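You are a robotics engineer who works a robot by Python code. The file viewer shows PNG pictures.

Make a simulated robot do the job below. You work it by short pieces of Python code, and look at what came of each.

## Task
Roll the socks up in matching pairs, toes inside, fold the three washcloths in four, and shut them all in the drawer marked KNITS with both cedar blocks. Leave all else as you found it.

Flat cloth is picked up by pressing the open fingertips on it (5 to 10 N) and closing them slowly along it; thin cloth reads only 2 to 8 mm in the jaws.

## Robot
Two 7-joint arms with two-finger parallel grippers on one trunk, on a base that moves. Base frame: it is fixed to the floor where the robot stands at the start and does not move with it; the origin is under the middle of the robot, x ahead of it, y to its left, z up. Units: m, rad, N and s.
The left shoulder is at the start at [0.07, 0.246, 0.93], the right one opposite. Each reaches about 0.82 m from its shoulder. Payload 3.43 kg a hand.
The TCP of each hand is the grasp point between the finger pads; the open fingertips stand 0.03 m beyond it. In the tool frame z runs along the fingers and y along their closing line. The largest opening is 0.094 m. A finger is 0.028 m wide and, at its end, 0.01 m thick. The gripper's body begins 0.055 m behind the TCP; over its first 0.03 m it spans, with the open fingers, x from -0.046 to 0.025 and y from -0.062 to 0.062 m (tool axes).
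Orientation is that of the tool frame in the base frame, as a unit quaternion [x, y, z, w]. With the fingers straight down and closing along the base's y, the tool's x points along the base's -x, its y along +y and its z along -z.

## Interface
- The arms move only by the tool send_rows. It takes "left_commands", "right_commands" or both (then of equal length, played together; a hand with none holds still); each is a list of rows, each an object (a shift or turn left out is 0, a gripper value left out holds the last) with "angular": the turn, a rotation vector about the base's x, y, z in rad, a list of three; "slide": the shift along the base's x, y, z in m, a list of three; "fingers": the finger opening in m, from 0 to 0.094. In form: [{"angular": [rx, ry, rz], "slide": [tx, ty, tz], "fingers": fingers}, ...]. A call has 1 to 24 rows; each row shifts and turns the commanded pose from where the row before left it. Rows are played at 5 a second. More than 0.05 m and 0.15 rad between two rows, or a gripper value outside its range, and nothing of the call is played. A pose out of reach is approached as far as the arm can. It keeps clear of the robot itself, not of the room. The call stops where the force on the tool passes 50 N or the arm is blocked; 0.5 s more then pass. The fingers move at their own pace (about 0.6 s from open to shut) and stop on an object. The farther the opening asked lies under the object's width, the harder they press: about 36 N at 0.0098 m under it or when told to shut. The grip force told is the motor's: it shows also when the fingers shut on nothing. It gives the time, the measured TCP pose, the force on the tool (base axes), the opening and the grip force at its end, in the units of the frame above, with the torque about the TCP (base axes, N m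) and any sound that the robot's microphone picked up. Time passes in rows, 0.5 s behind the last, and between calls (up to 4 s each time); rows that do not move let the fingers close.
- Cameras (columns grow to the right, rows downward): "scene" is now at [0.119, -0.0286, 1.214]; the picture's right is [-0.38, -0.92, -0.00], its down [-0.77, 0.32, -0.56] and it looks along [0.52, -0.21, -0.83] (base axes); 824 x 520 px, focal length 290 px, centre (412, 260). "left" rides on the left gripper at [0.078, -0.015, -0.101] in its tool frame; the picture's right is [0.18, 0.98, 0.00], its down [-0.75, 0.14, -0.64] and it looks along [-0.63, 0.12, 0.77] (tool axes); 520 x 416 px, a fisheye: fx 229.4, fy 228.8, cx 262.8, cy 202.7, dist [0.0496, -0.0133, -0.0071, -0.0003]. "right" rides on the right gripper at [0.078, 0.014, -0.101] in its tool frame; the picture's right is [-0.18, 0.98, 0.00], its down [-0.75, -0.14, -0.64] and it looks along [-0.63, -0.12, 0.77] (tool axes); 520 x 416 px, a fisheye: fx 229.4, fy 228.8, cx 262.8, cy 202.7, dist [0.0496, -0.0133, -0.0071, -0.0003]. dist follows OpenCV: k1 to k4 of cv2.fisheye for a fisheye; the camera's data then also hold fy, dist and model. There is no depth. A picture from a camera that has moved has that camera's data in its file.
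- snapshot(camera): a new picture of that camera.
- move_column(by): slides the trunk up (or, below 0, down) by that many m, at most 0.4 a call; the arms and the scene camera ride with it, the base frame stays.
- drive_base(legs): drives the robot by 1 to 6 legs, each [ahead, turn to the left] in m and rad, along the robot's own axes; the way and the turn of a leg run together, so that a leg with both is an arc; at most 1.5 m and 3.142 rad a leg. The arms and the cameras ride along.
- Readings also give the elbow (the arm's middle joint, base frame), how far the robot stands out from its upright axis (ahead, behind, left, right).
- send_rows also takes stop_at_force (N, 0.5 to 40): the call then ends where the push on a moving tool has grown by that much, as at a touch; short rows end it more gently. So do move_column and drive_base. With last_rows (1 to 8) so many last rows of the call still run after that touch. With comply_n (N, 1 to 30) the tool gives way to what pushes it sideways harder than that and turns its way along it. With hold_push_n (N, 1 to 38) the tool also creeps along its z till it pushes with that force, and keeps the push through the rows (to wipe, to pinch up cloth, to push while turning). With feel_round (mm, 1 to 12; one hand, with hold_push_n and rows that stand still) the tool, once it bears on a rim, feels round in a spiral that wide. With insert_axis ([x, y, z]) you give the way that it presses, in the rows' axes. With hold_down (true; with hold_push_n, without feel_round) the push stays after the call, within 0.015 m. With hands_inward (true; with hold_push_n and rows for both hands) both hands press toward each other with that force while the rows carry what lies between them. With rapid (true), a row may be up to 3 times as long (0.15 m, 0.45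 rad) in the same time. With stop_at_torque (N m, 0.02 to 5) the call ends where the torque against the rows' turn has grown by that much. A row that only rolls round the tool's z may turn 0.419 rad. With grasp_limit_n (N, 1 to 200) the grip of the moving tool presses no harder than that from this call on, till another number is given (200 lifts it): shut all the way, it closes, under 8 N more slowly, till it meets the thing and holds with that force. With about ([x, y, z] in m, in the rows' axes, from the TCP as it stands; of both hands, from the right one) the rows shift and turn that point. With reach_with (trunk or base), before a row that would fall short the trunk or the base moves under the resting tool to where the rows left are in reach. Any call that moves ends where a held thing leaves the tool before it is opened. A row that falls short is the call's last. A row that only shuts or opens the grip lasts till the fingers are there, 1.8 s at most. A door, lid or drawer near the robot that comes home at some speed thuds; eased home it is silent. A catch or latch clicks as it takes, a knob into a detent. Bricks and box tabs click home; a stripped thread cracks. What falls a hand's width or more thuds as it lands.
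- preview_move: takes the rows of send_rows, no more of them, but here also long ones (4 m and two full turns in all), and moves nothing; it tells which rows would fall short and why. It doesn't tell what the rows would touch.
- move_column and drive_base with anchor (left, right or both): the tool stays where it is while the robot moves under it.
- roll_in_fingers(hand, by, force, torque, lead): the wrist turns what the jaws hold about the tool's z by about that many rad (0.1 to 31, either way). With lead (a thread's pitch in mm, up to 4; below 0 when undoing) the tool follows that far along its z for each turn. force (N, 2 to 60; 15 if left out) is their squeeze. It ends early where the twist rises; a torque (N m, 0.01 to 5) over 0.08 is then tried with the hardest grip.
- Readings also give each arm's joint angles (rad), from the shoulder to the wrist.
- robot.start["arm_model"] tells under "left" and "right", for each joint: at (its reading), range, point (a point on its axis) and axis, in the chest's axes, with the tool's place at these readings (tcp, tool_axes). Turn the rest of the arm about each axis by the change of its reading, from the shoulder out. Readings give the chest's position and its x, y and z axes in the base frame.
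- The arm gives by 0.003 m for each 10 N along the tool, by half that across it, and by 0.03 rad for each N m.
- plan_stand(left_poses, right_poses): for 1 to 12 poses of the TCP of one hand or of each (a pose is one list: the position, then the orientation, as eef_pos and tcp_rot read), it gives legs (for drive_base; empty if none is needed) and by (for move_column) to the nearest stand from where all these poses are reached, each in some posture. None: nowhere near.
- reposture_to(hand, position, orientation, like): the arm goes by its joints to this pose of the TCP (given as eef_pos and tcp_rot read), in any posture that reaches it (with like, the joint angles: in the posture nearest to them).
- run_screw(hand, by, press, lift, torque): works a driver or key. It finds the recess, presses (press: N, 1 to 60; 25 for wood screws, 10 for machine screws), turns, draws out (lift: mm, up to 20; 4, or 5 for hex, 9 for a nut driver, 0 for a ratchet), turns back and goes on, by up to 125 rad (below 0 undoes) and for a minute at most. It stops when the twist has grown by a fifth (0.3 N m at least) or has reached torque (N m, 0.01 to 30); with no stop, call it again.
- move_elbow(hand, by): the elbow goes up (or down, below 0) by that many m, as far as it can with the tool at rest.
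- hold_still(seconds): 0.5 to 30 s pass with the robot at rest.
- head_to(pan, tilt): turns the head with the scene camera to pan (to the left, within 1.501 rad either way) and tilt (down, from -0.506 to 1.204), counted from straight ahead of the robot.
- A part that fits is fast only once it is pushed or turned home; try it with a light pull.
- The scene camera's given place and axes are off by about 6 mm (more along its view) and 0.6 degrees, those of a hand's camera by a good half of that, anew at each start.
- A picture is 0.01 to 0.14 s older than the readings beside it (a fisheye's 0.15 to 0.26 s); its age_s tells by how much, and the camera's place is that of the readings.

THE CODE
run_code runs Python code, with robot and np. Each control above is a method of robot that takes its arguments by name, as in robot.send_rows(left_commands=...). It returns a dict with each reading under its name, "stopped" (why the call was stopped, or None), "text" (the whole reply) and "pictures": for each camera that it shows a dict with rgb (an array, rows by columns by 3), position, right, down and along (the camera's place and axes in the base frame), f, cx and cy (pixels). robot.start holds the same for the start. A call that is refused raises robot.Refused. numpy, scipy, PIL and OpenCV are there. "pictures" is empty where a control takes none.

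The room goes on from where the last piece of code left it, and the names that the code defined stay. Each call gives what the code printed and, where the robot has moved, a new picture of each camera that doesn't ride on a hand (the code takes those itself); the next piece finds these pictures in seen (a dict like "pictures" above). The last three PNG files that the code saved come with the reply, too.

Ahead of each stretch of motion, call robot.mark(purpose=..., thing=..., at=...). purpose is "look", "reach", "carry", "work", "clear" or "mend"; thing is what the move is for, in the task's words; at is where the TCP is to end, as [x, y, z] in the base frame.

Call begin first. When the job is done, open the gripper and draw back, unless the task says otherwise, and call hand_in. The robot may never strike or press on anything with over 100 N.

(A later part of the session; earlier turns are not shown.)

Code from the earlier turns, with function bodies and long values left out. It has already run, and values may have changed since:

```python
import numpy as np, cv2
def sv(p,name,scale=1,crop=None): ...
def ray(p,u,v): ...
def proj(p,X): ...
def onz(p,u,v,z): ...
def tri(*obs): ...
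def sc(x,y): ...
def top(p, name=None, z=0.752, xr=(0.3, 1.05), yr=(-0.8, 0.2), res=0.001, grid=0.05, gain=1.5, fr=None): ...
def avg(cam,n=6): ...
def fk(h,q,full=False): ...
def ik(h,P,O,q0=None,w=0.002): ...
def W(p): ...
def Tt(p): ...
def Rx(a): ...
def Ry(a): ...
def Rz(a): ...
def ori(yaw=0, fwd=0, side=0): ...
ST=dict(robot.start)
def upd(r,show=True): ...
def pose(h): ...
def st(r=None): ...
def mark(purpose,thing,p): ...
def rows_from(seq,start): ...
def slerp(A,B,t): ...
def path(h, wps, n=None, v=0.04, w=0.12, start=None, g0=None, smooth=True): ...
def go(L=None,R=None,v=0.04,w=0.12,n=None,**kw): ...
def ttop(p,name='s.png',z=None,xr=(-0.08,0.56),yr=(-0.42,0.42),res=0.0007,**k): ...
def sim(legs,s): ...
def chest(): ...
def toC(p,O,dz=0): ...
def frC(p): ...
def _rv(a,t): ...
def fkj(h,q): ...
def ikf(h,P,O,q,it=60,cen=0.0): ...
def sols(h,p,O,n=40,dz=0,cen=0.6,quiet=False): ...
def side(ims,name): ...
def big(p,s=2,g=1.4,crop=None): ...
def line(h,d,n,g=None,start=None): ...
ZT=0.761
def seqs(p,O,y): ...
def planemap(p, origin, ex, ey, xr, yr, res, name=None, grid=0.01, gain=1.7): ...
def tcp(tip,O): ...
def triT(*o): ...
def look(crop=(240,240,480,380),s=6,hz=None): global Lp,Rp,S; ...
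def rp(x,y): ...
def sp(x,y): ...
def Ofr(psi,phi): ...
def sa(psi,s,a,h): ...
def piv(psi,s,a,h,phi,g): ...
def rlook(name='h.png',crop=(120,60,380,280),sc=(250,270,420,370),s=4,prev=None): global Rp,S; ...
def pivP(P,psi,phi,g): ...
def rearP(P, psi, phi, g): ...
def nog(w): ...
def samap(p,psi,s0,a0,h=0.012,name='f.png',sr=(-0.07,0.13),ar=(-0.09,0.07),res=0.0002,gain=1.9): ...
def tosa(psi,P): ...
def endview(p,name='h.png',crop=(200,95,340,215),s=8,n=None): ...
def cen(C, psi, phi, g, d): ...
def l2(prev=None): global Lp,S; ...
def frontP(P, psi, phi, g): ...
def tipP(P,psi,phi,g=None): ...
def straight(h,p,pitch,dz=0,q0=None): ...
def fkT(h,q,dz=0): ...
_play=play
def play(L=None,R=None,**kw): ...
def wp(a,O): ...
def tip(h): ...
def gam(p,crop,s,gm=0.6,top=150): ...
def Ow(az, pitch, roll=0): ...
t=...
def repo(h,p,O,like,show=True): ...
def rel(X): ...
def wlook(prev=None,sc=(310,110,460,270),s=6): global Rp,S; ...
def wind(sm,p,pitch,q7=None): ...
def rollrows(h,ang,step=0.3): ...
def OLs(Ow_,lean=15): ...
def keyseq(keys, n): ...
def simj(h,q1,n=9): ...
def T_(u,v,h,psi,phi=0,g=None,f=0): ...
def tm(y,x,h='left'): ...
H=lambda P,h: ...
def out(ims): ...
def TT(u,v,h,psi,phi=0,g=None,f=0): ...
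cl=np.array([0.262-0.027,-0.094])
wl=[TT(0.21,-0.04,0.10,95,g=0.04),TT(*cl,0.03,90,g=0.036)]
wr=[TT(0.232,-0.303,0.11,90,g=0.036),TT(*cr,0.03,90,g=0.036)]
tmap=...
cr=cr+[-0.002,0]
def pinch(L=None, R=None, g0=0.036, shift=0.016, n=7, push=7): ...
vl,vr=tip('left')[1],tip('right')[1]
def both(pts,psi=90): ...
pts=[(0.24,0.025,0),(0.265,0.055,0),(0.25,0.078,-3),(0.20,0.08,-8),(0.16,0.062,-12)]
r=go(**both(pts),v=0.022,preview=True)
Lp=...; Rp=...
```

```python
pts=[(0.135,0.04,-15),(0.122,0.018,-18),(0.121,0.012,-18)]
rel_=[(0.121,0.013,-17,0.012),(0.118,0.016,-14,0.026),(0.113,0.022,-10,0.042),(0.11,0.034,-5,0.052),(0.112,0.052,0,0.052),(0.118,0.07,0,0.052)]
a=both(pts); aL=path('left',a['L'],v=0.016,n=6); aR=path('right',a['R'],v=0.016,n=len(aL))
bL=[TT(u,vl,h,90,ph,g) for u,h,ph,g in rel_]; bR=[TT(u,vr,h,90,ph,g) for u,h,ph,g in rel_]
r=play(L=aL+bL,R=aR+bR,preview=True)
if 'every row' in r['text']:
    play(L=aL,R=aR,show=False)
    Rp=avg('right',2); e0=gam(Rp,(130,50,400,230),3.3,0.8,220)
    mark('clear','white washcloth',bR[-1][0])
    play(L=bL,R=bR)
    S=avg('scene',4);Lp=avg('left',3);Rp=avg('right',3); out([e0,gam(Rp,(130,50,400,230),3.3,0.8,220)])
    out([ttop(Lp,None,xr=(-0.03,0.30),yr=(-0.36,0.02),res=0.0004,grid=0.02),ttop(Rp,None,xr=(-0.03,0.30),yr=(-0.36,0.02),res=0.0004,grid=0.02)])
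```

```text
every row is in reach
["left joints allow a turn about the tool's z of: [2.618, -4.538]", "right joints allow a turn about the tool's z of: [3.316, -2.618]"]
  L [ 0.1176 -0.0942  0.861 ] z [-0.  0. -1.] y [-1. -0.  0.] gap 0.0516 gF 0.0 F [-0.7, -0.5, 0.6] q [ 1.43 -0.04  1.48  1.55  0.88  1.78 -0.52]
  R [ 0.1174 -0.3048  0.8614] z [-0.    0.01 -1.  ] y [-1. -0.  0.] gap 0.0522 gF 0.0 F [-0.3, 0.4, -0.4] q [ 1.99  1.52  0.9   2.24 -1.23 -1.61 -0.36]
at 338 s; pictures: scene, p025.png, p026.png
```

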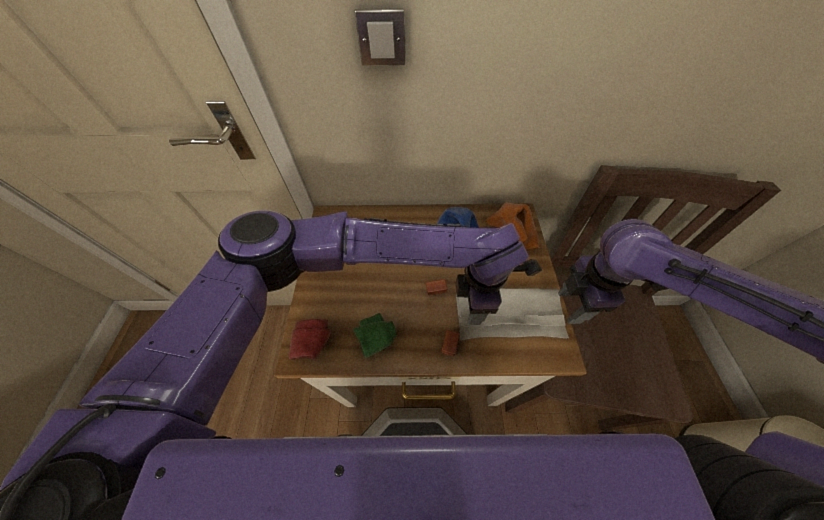

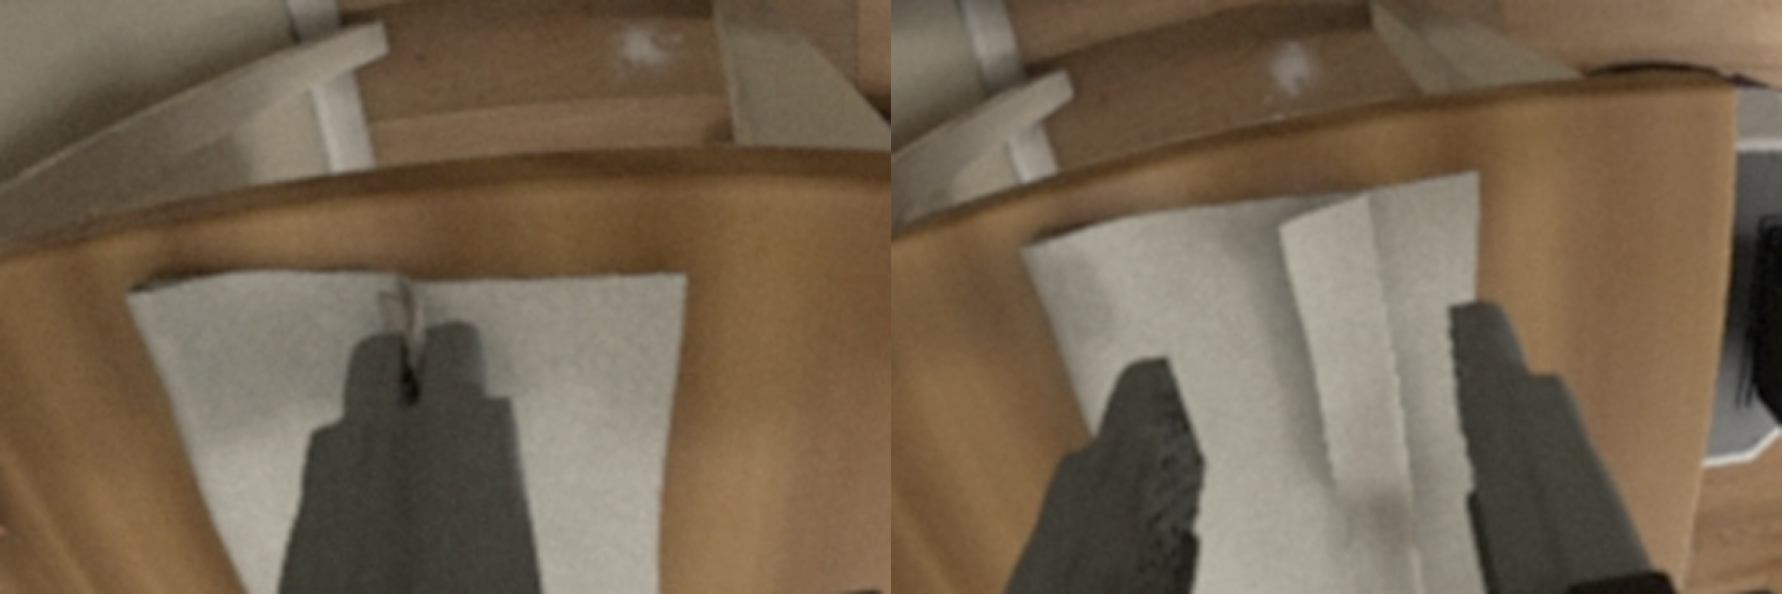

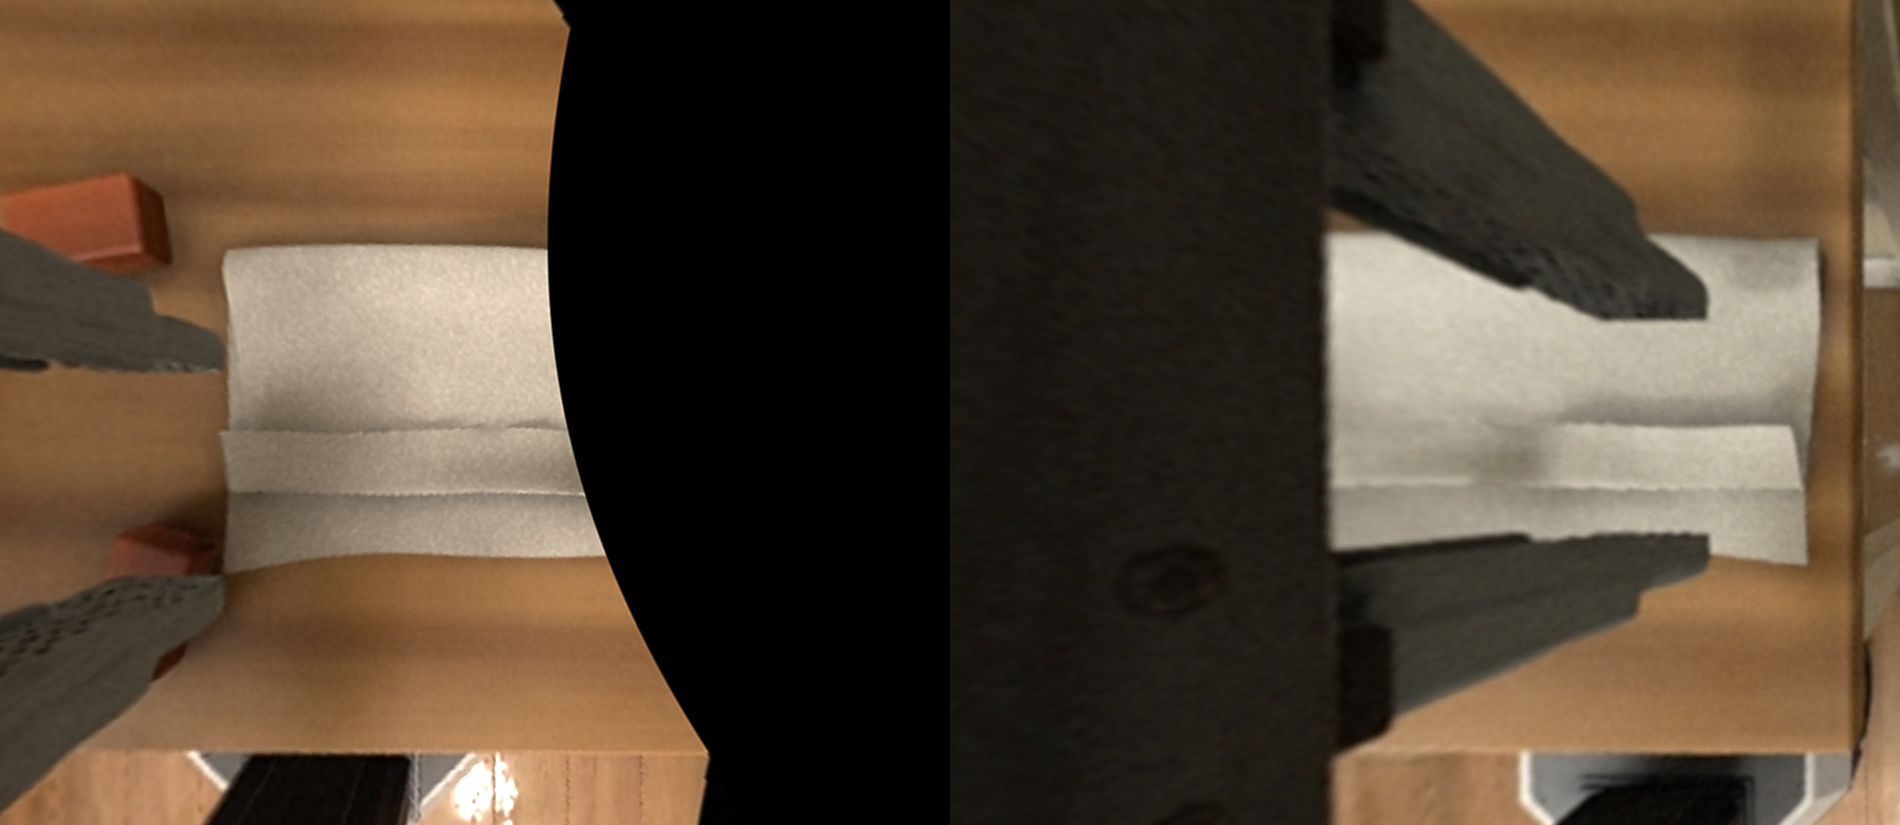

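```python
def sweep(v,u0,gs,phis,h=0.003): return [frontP(np.array([u0,v,ZT+h]),90,ph,g) for g,ph in zip(gs,phis)]
# frontP pins the -y finger's inner edge, here the one far from the robot
vl,vr=-0.110,-0.292
wl=[frontP(np.array([0.158,vl,ZT+0.03]),90,6,0.014),frontP(np.array([0.162,vl,ZT+0.0035]),90,7,0.014)]
wr=[frontP(np.array([0.158,vr,ZT+0.03]),90,6,0.014),frontP(np.array([0.162,vr,ZT+0.0035]),90,7,0.014)]
gs=[0.02,0.029,0.039,0.049,0.059,0.069,0.079,0.086]; phs=[6,5,4,3.5,3,3,3,3]
r=play(L=wl+sweep(vl,0.162,gs,phs),R=wr+sweep(vr,0.162,gs,phs),preview=True)
assert 'every row' in r['text']
mark('mend','white washcloth',wr[-1][0])
go(L=wl,R=wr,v=0.02,show=False)
play(L=line('left',[0,0,0],2),R=line('right',[0,0,0],2),hold_push_n=3)
hl=(tip('left')-pose('left')[1][:,1]*0.007)[2]-ZT; hr=(tip('right')-pose('right')[1][:,1]*0.007)[2]-ZT; print(hl,hr)
play(L=sweep(vl,0.162,gs,phs,hl),R=sweep(vr,0.162,gs,phs,hr),hold_push_n=3)
S=avg('scene',4);Lp=avg('left',3);Rp=avg('right',3)
out([gam(Lp,(100,0,440,260),2.7,0.8,220),gam(Rp,(100,0,440,260),2.7,0.8,220)]); out([gam(S,(440,270,600,370),6,0.8,200)])
```

```text
every row is in reach
["left joints allow a turn about the tool's z of: [2.269, -4.189]", "right joints allow a turn about the tool's z of: [5.236, -2.443]"]
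  L [ 0.1587 -0.1096  0.7941] z [-0.12 -0.   -0.99] y [-0.99 -0.    0.12] gap 0.0136 gF 0.0 F [-0.2, 0.5, 2.0] q [ 1.3  -0.16  1.44  1.16  0.96  1.69 -0.74]
  R [ 0.1588 -0.2918  0.7938] z [-0.12 -0.   -0.99] y [-0.99 -0.    0.12] gap 0.0142 gF 0.1 F [-0.6, 0.4, 2.2] q [ 1.78  1.18  0.9   1.94 -1.19 -1.4  -0.46]
0.002484241362799011 0.002179128908506689
["left joints allow a turn about the tool's z of: [2.443, -4.189]", "right joints allow a turn about the tool's z of: [3.316, -2.618]"]
  L [ 0.1208 -0.1099  0.7948] z [-0.05 -0.   -1.  ] y [-1.   -0.    0.05] gap 0.0858 gF 0.5 F [-0.4, -0.4, 2.8] q [ 1.3  -0.12  1.41  1.36  0.88  1.67 -0.56]
  R [ 0.1207 -0.2922  0.7946] z [-0.05  0.   -1.  ] y [-1.   -0.    0.05] gap 0.0858 gF 0.1 F [0.6, 0.3, 1.3] q [ 1.81  1.35  0.86  2.13 -1.36 -1.39 -0.39]
at 342 s; pictures: scene, p027.png, p028.png
```

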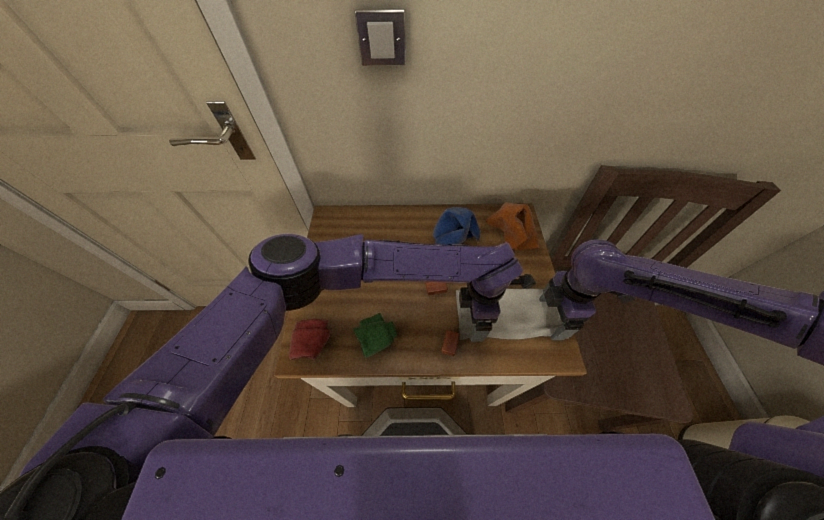

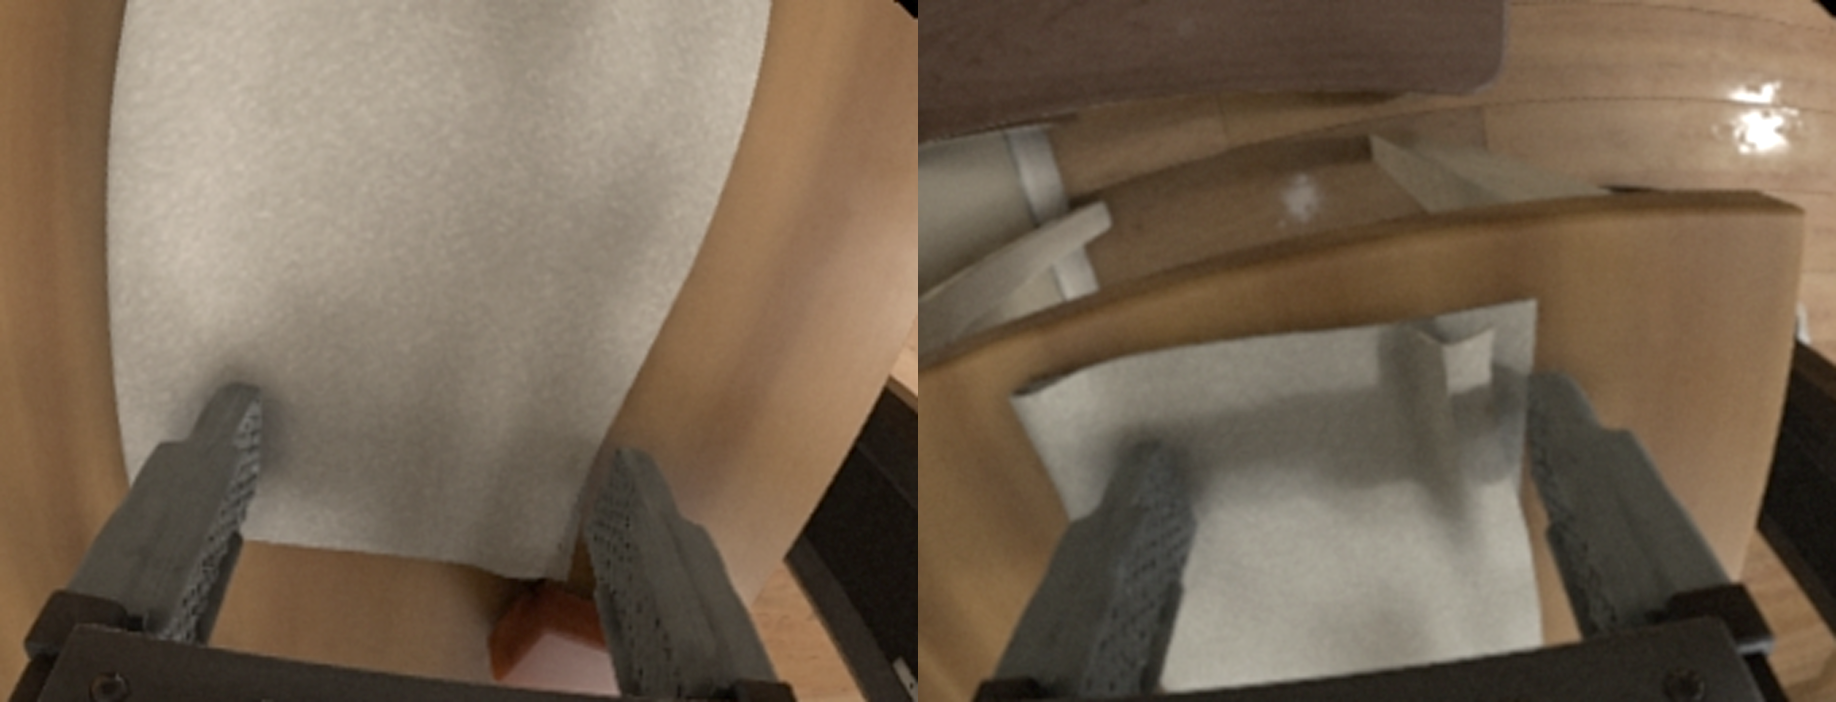

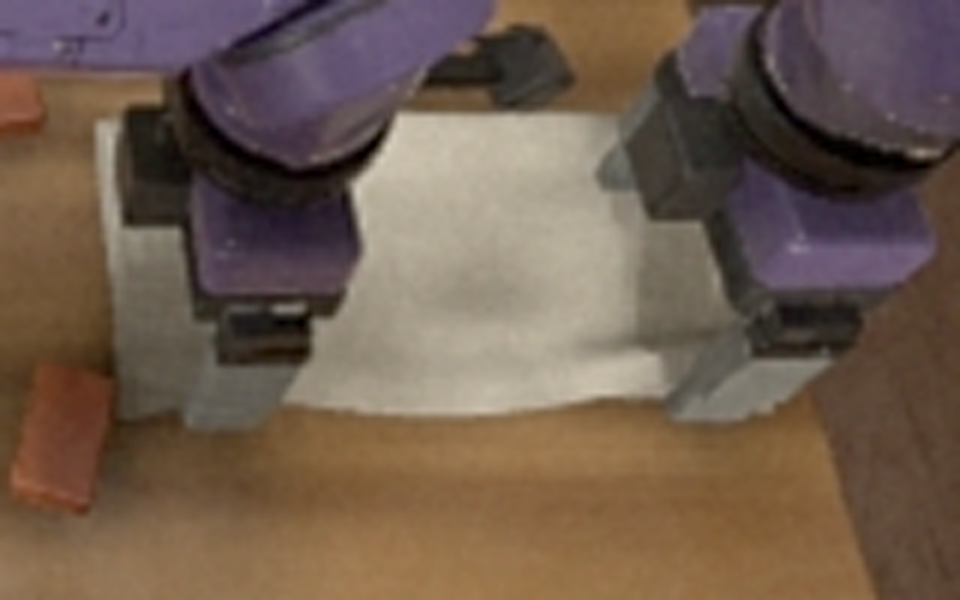

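```python
wl=[TT(0.13,-0.10,0.04,90,3,0.07),TT(0.22,0.02,0.13,85,0,0.04),TT(0.30,0.06,0.15,80,0,0.036)]
wr=[TT(0.122,-0.29,0.035,88,3,0.07),TT(0.135,-0.21,0.07,50,0,0.04),TT(0.14,-0.10,0.05,5,0,0.026),TT(0.14,-0.092,0.03,0,0,0.026)]
r=go(L=wl,R=wr,preview=True)
if 'every row' in r['text']:
    mark('reach','white washcloth',wr[-1][0])
    go(L=wl,R=wr)
    S=avg('scene',4);Lp=avg('left',5);Rp=avg('right',4)
    out([tmap(Rp,'right',0.766,(-0.12,0.05),(-0.09,0.09),0.0002),gam(Lp,(100,0,440,280),3,0.7,200)])
```

```text
every row is in reach
["left joints allow a turn about the tool's z of: [1.745, -5.236]", "right joints allow a turn about the tool's z of: [2.618, -4.712]"]
  L [0.3003 0.0605 0.9416] z [-0.  0. -1.] y [-0.98  0.17  0.  ] gap 0.0377 gF 0.1 F [-0.3, -0.5, 0.0] q [ 1.66  0.27  1.45  1.3   1.11  1.82 -1.3 ]
  R [ 0.1401 -0.091   0.8198] z [-0.  0. -1.] y [0. 1. 0.] gap 0.0275 gF 0.1 F [-0.6, 0.6, 0.5] q [ 1.85  0.65  0.92  2.08 -1.26 -1.23  1.7 ]
at 346 s; pictures: scene, p029.png
```

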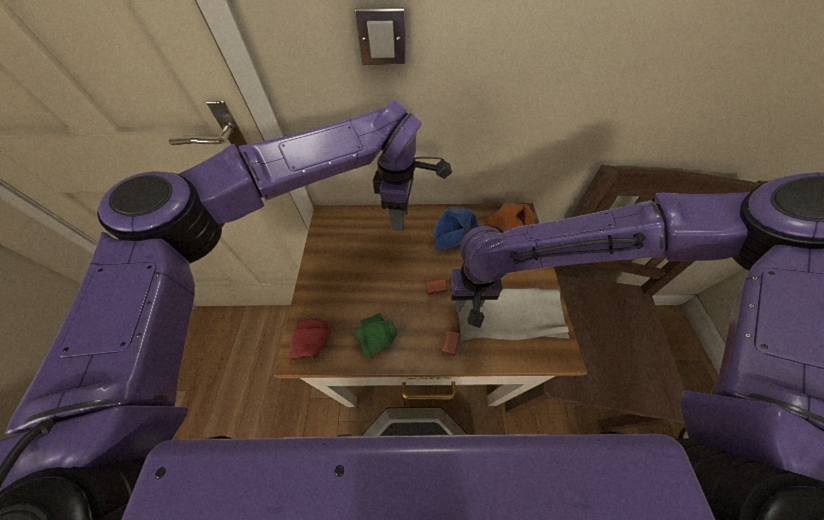

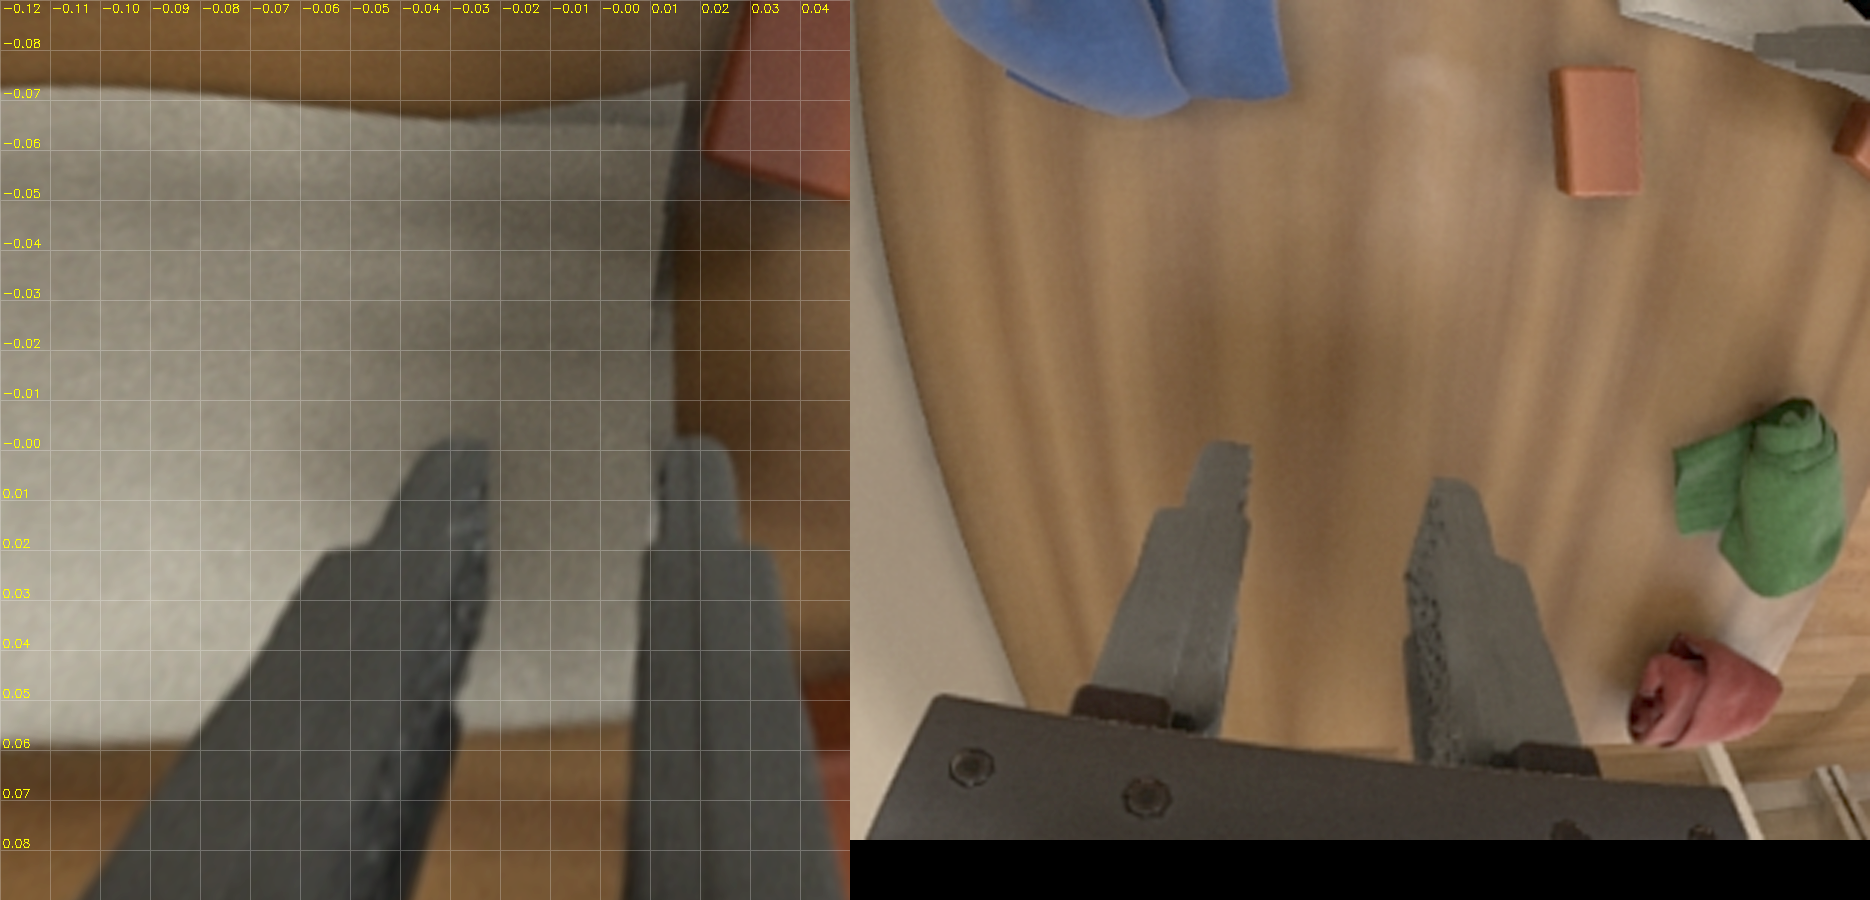

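```python
c=tm(-0.005,-0.004,'right')
go(R=[TT(c[0],c[1],0.0045,0,0,0.027)],v=0.012,show=False)
mark('work','white washcloth',[c[0],-0.288,ZT+0.04])
pinch(R=-1,g0=0.027,shift=0.011,n=5)
assert ST['right_finger_gap']>0.003
t=tip('right'); uu=t[0]
pts=[(t[1]-0.008,0.03,0),(-0.16,0.065,5),(-0.205,0.078,10),(-0.25,0.058,18)]
go(R=[TT(uu,v,h,0,ph) for v,h,ph in pts],v=0.022)
S=avg('scene',4);Rp=avg('right',4)
out([gam(Rp,(60,0,460,300),2.5,0.8,220),gam(S,(470,250,620,370),6,0.8,200)])
```

```text
["right joints allow a turn about the tool's z of: [2.793, -4.712]"]
  L [0.2996 0.0608 0.9417] z [-0.  0. -1.] y [-0.98  0.17  0.  ] gap 0.0377 gF 0.0 F [-0.2, -0.7, 0.0] q [ 1.66  0.27  1.45  1.3   1.11  1.82 -1.3 ]
  R [ 0.1359 -0.105   0.7924] z [ 0.01  0.01 -1.  ] y [-0.    1.    0.01] gap 0.0 gF 2.0 F [-0.6, 2.8, 7.5] q [ 1.81  0.67  0.86  2.08 -1.37 -1.16  1.7 ]
Traceback (most recent call last):
  File "code133", line 5, in <module>
    assert ST['right_finger_gap']>0.003
           ^^^^^^^^^^^^^^^^^^^^^^^^^^^^
AssertionError
at 350 s; pictures: scene
```

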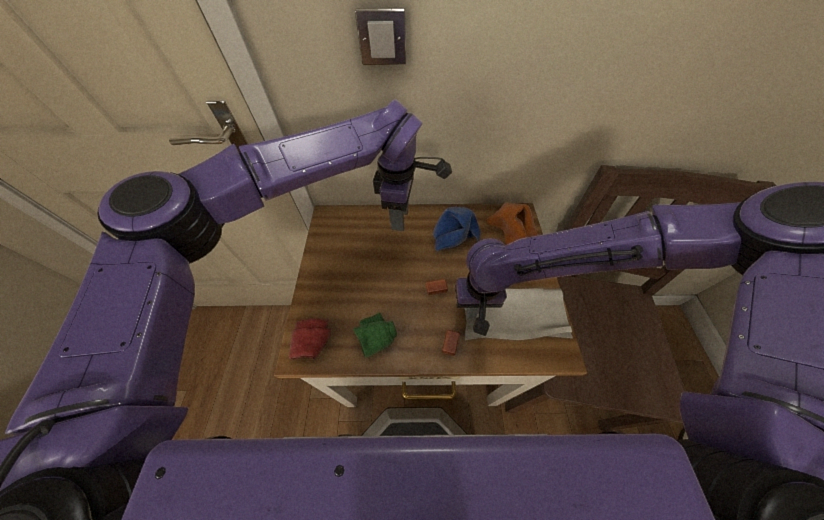

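```python
import inspect
st()
```

```text
  L [0.2996 0.0608 0.9417] z [-0.  0. -1.] y [-0.98  0.17  0.  ] gap 0.0377 gF 0.0 F [-0.2, -0.7, 0.0] q [ 1.66  0.27  1.45  1.3   1.11  1.82 -1.3 ]
  R [ 0.1359 -0.105   0.7924] z [ 0.01  0.01 -1.  ] y [-0.    1.    0.01] gap 0.0 gF 2.0 F [-0.6, 2.8, 7.5] q [ 1.81  0.67  0.86  2.08 -1.37 -1.16  1.7 ]
at 350 s; pictures: none, as the robot has not moved
```

```python
S=avg('scene'); Rr=avg('right')
a=ttop(S,None)
b=gam(Rr,(0,0,520,416),2,0.8,255)
print(type(a),type(b))
out([a,b])
```

```text
<class 'numpy.ndarray'> <class 'numpy.ndarray'>
at 350 s; pictures: p030.png
```

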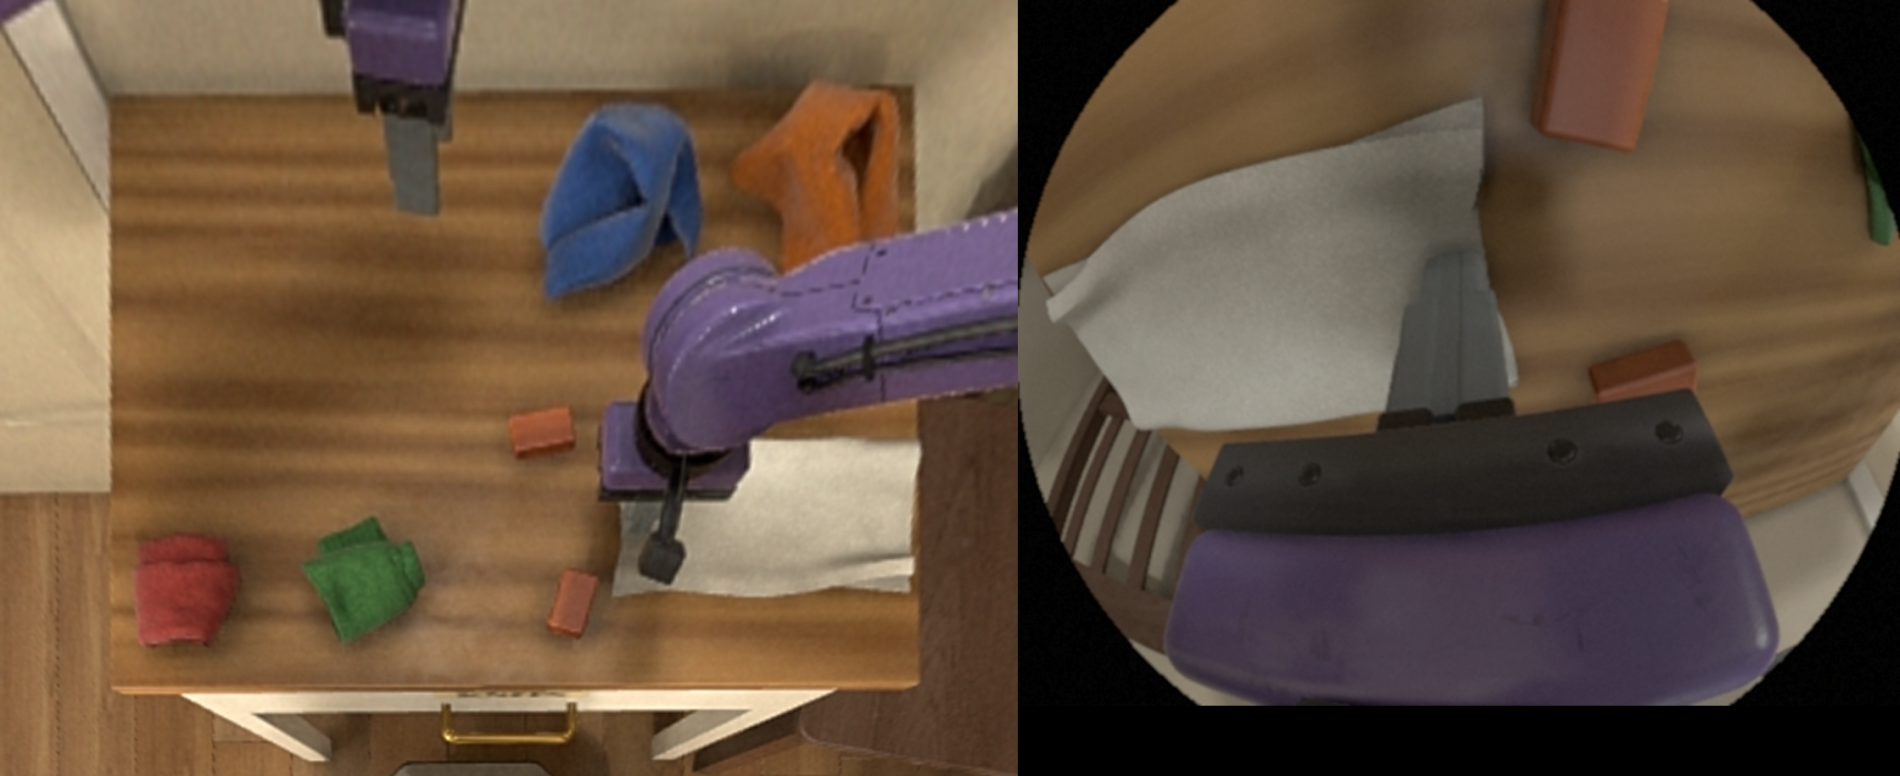

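```python
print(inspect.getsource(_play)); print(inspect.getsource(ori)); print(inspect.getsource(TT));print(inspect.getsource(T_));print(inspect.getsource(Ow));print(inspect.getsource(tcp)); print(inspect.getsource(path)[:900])
a=tmap(Rr,'right',z=0.764,xr=(-0.08,0.06),yr=(-0.09,0.08),res=0.0002,gain=1.6)
b=gam(Rr,(200,60,330,240),6,0.8,200)
out([a,b])
```

```text
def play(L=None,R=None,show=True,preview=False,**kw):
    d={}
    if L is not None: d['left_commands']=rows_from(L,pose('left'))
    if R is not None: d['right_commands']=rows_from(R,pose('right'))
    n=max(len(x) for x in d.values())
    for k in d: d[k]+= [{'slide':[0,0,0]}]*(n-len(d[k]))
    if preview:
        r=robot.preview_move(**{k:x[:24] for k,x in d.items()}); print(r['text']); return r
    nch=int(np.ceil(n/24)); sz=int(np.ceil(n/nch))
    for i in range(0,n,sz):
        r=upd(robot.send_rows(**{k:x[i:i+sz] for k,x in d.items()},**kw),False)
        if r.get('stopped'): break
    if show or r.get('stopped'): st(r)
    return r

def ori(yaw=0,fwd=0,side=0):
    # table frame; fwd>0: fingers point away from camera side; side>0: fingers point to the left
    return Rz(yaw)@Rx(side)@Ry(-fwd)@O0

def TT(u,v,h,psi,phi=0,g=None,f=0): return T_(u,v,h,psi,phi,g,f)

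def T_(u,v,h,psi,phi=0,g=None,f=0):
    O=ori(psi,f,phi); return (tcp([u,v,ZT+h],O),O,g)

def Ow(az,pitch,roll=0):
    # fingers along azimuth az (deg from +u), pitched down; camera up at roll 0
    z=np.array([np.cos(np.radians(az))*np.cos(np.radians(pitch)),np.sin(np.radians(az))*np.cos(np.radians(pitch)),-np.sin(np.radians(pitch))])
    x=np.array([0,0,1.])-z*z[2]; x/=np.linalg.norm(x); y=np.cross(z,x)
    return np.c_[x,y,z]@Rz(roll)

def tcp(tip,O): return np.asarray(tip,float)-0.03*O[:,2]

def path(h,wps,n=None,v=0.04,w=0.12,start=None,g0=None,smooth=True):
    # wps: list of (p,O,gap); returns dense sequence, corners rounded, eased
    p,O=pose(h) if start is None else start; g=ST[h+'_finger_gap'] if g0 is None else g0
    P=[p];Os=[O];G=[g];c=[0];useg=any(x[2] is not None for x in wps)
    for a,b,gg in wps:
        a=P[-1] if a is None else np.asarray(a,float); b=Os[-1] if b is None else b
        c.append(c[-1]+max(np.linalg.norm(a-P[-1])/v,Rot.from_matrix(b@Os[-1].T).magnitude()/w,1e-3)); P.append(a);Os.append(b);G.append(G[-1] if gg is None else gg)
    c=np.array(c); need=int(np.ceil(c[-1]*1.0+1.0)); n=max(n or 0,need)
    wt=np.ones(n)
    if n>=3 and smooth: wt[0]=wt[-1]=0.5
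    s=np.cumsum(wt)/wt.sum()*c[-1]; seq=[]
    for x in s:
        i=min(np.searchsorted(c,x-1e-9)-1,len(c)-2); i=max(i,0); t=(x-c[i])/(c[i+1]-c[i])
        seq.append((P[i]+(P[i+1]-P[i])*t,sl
at 350 s; pictures: p031.png
```

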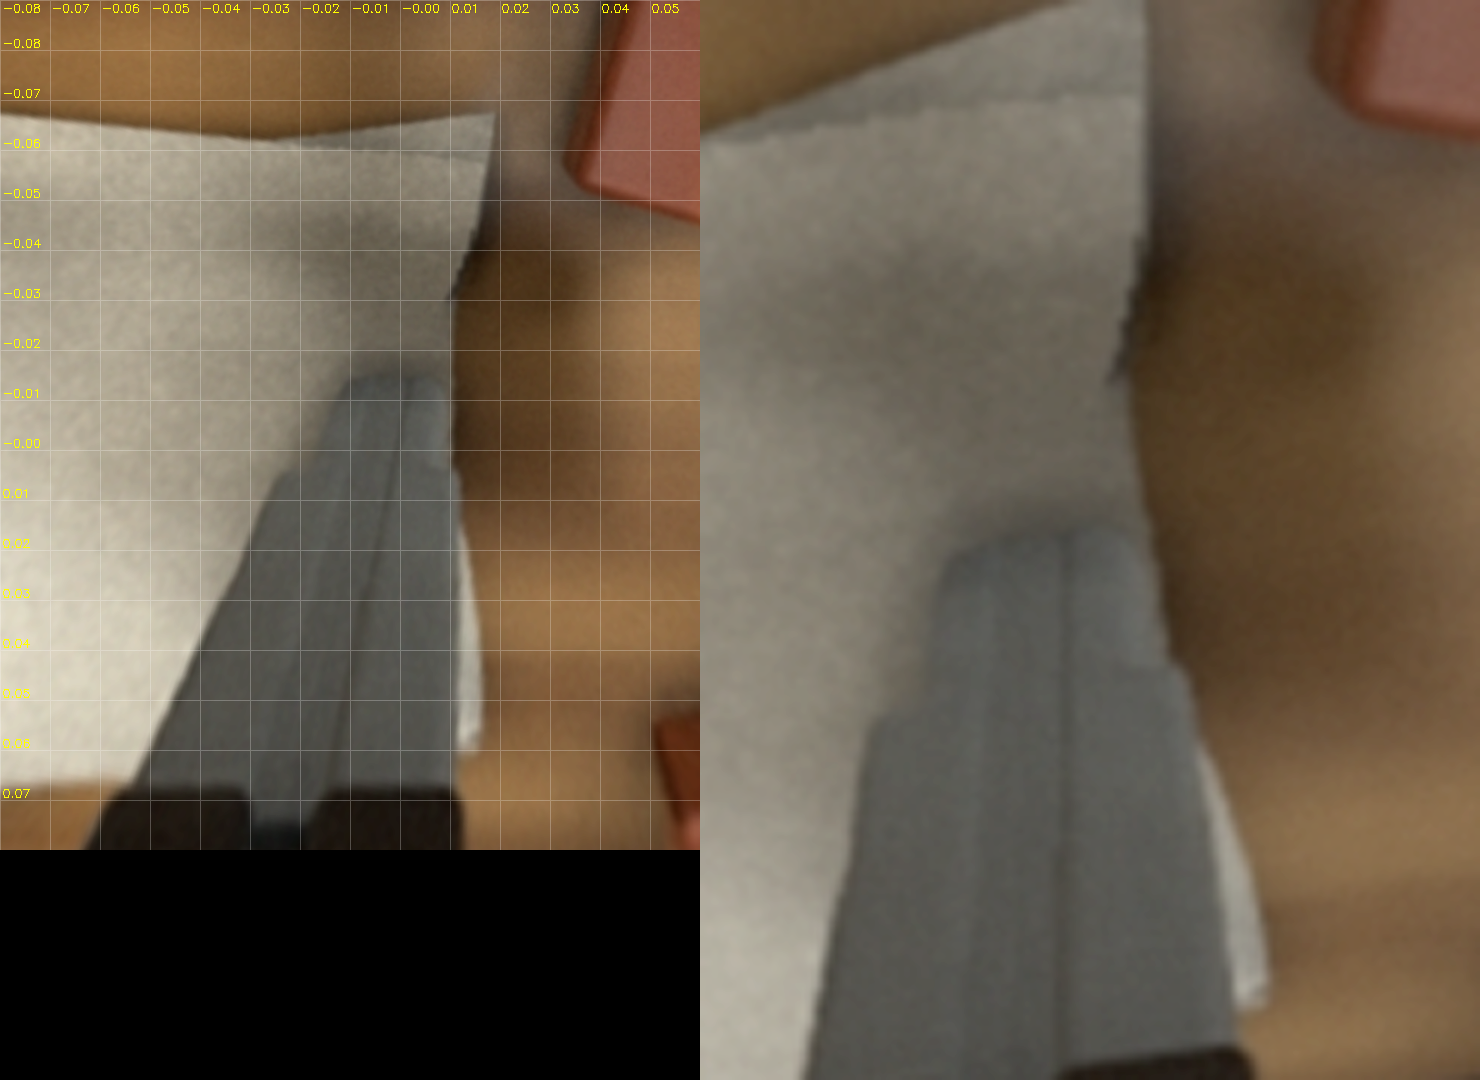

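```python
S=avg('scene',10); Lc=avg('left')
a=ttop(S,None,xr=(0.25,0.56),yr=(-0.40,0.05),res=0.0004)
b=gam(Lc,(0,0,520,416),1.5,0.8,255)
out([a,b])
print(proj(S,W([0.4,-0.1,0.79])),proj(S,W([0.4,-0.26,0.79])), Tt(S['position']))
print(ST.keys())
```

```text
[459.72642771 218.93122377] [516.84398027 218.8703413 ] [-0.13409992  0.03482085  1.4106    ]
dict_keys(['stopped', 'text', 'clock', 'left_eef_pos', 'left_tcp_rot', 'left_wrist_force', 'left_ft_torque', 'left_finger_gap', 'left_gripper_force', 'left_joint angles', 'left_elbow', 'right_eef_pos', 'right_tcp_rot', 'right_wrist_force', 'right_ft_torque', 'right_finger_gap', 'right_gripper_force', 'right_joint angles', 'right_elbow', 'trunk travel left (down, up)', 'robot x, y, heading', 'stands out', 'chest position', 'chest axes', 'head pan, tilt', 'pictures', 'arm_model', 'left hand out of reach, approached as far as the arm can', "left joints allow a turn about the tool's z of", "right joints allow a turn about the tool's z of", 'stopped in row 8 (left hand)', 'left_mean force', 'right_mean force', 'right hand out of reach, approached as far as the arm can'])
at 350 s; pictures: p032.png
```

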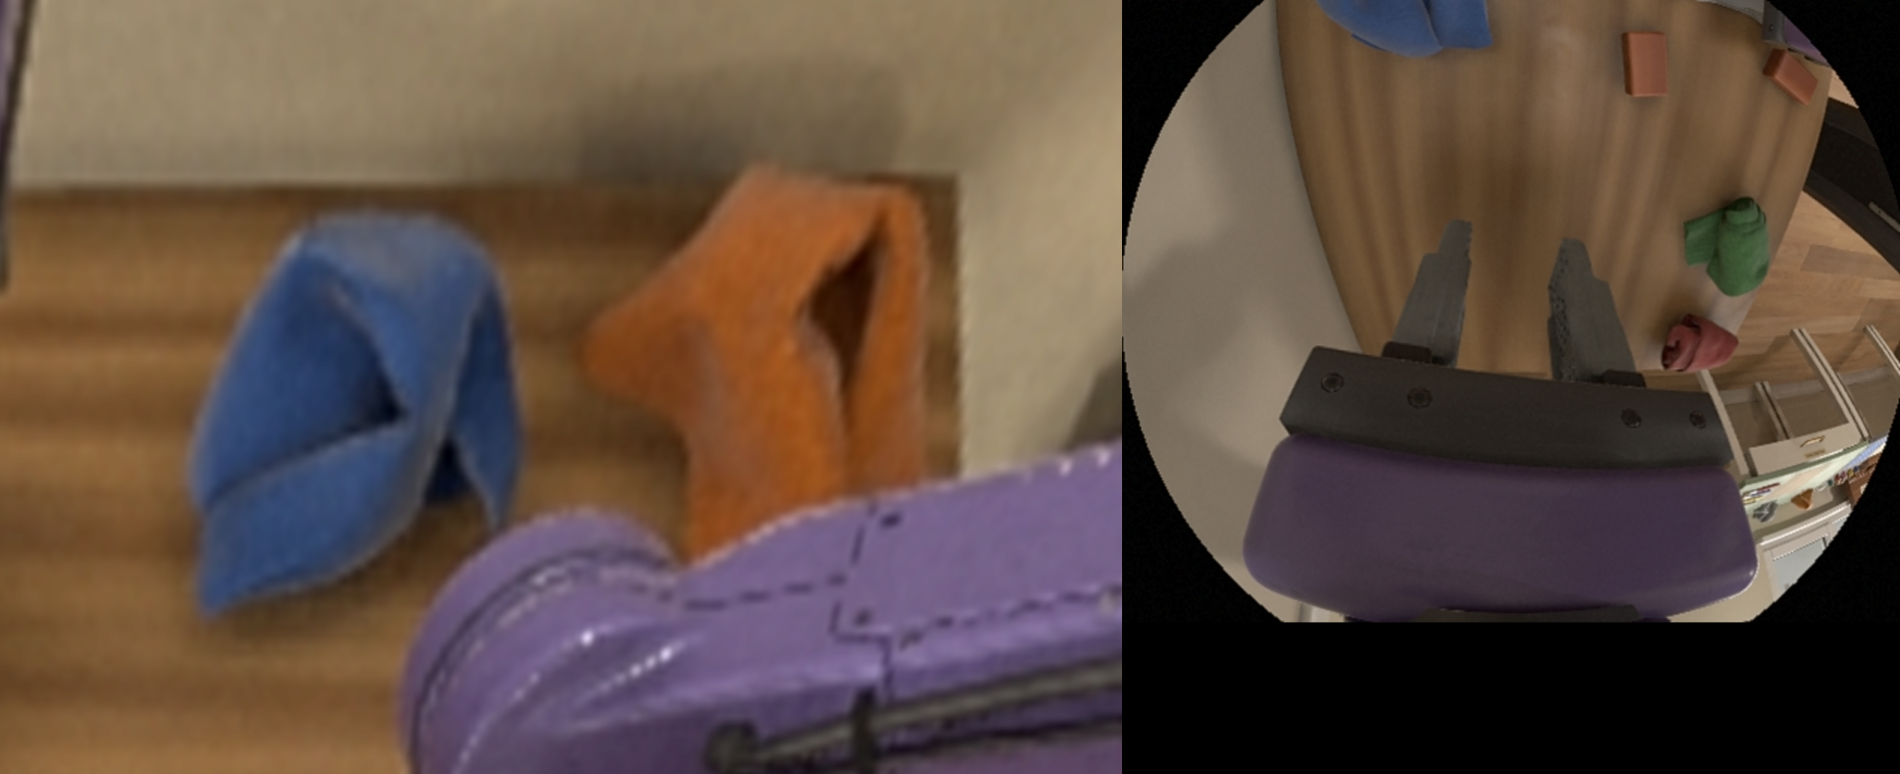

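```python
a=gam(S,(425,190,545,270),8,0.8,220)
b=gam(Lc,(120,0,270,60),6,0.7,160)
out([a,b])
print(ST['stands out'],ST['chest position'],ST['trunk travel left (down, up)'])
```

```text
[0.61, 0.27, 0.37, 0.48] [0.2077, -0.2784, 1.1281] [-0.709, 0.131]
at 350 s; pictures: p033.png
```

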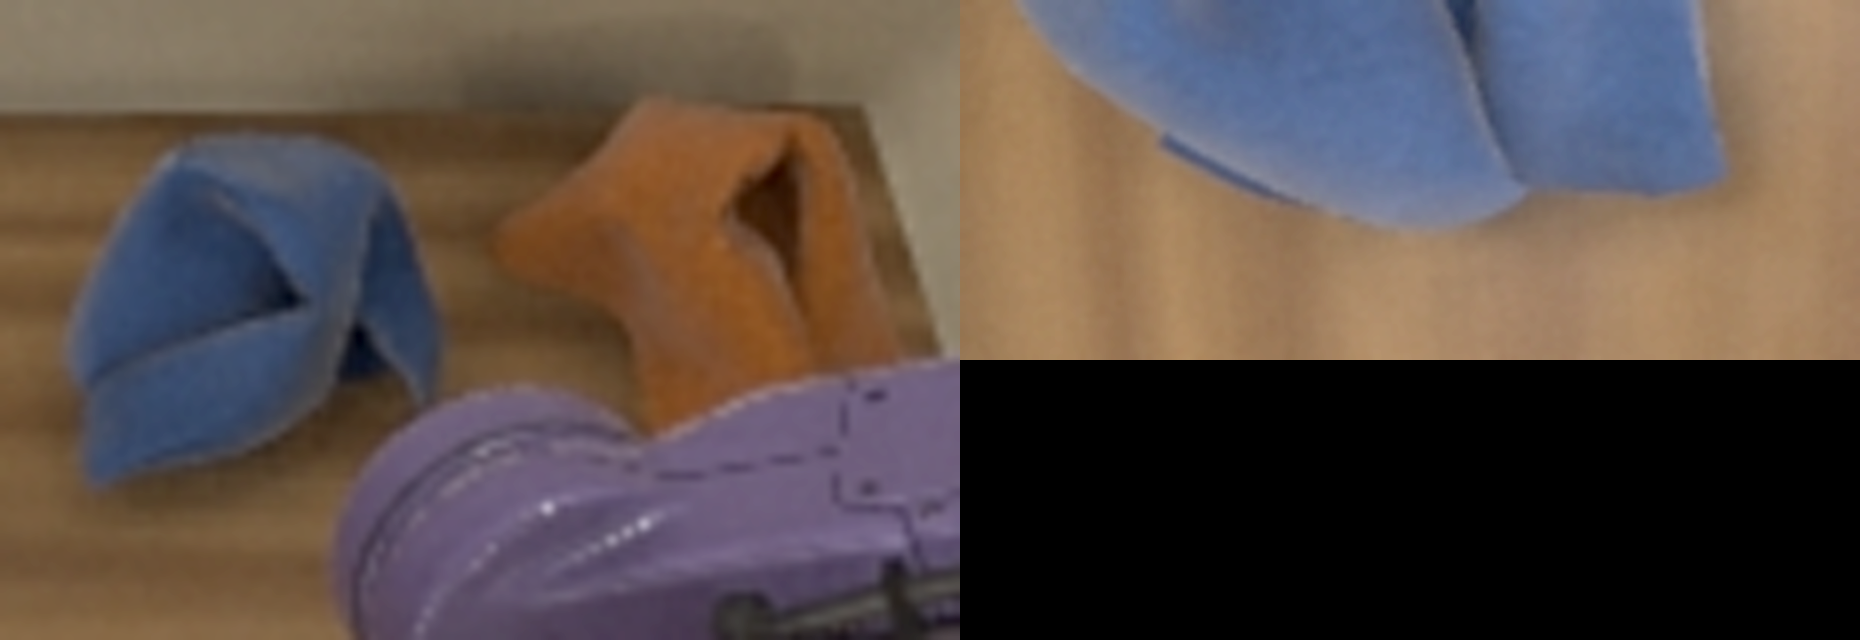

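```python
print(triT((S,436.1,250.75),(Lc,247.3,30)))
S0,L0=S,Lc
w=[TT(0.138,-0.105,0.03,0,0,0.01),TT(0.19,-0.125,0.085,0,0,0.05,f=8),TT(0.30,-0.15,0.10,0,0,0.075,f=18)]
mark('reach','blue washcloth',w[-1][0])
go(R=w,v=0.04)
S=avg('scene',10); Rr=avg('right')
out([gam(Rr,(60,20,460,330),3.5,0.8,220),gam(S,(400,160,600,330),4,0.8,220)])
```

```text
(array([ 0.3172, -0.031 ,  0.7537]), [0.0015, 0.0015])
["right joints allow a turn about the tool's z of: [1.571, -4.363]"]
  L [0.3002 0.0604 0.9414] z [-0.  0. -1.] y [-0.98  0.17  0.  ] gap 0.0377 gF 0.0 F [-0.7, 0.7, 1.4] q [ 1.66  0.27  1.45  1.3   1.11  1.82 -1.3 ]
  R [ 0.2905 -0.1522  0.8868] z [ 0.3  -0.   -0.95] y [-0.  1. -0.] gap 0.0751 gF 0.0 F [-0.7, 0.9, -0.1] q [ 1.94  0.74  0.96  1.84 -1.36 -1.18  1.44]
at 352 s; pictures: scene, p034.png
```

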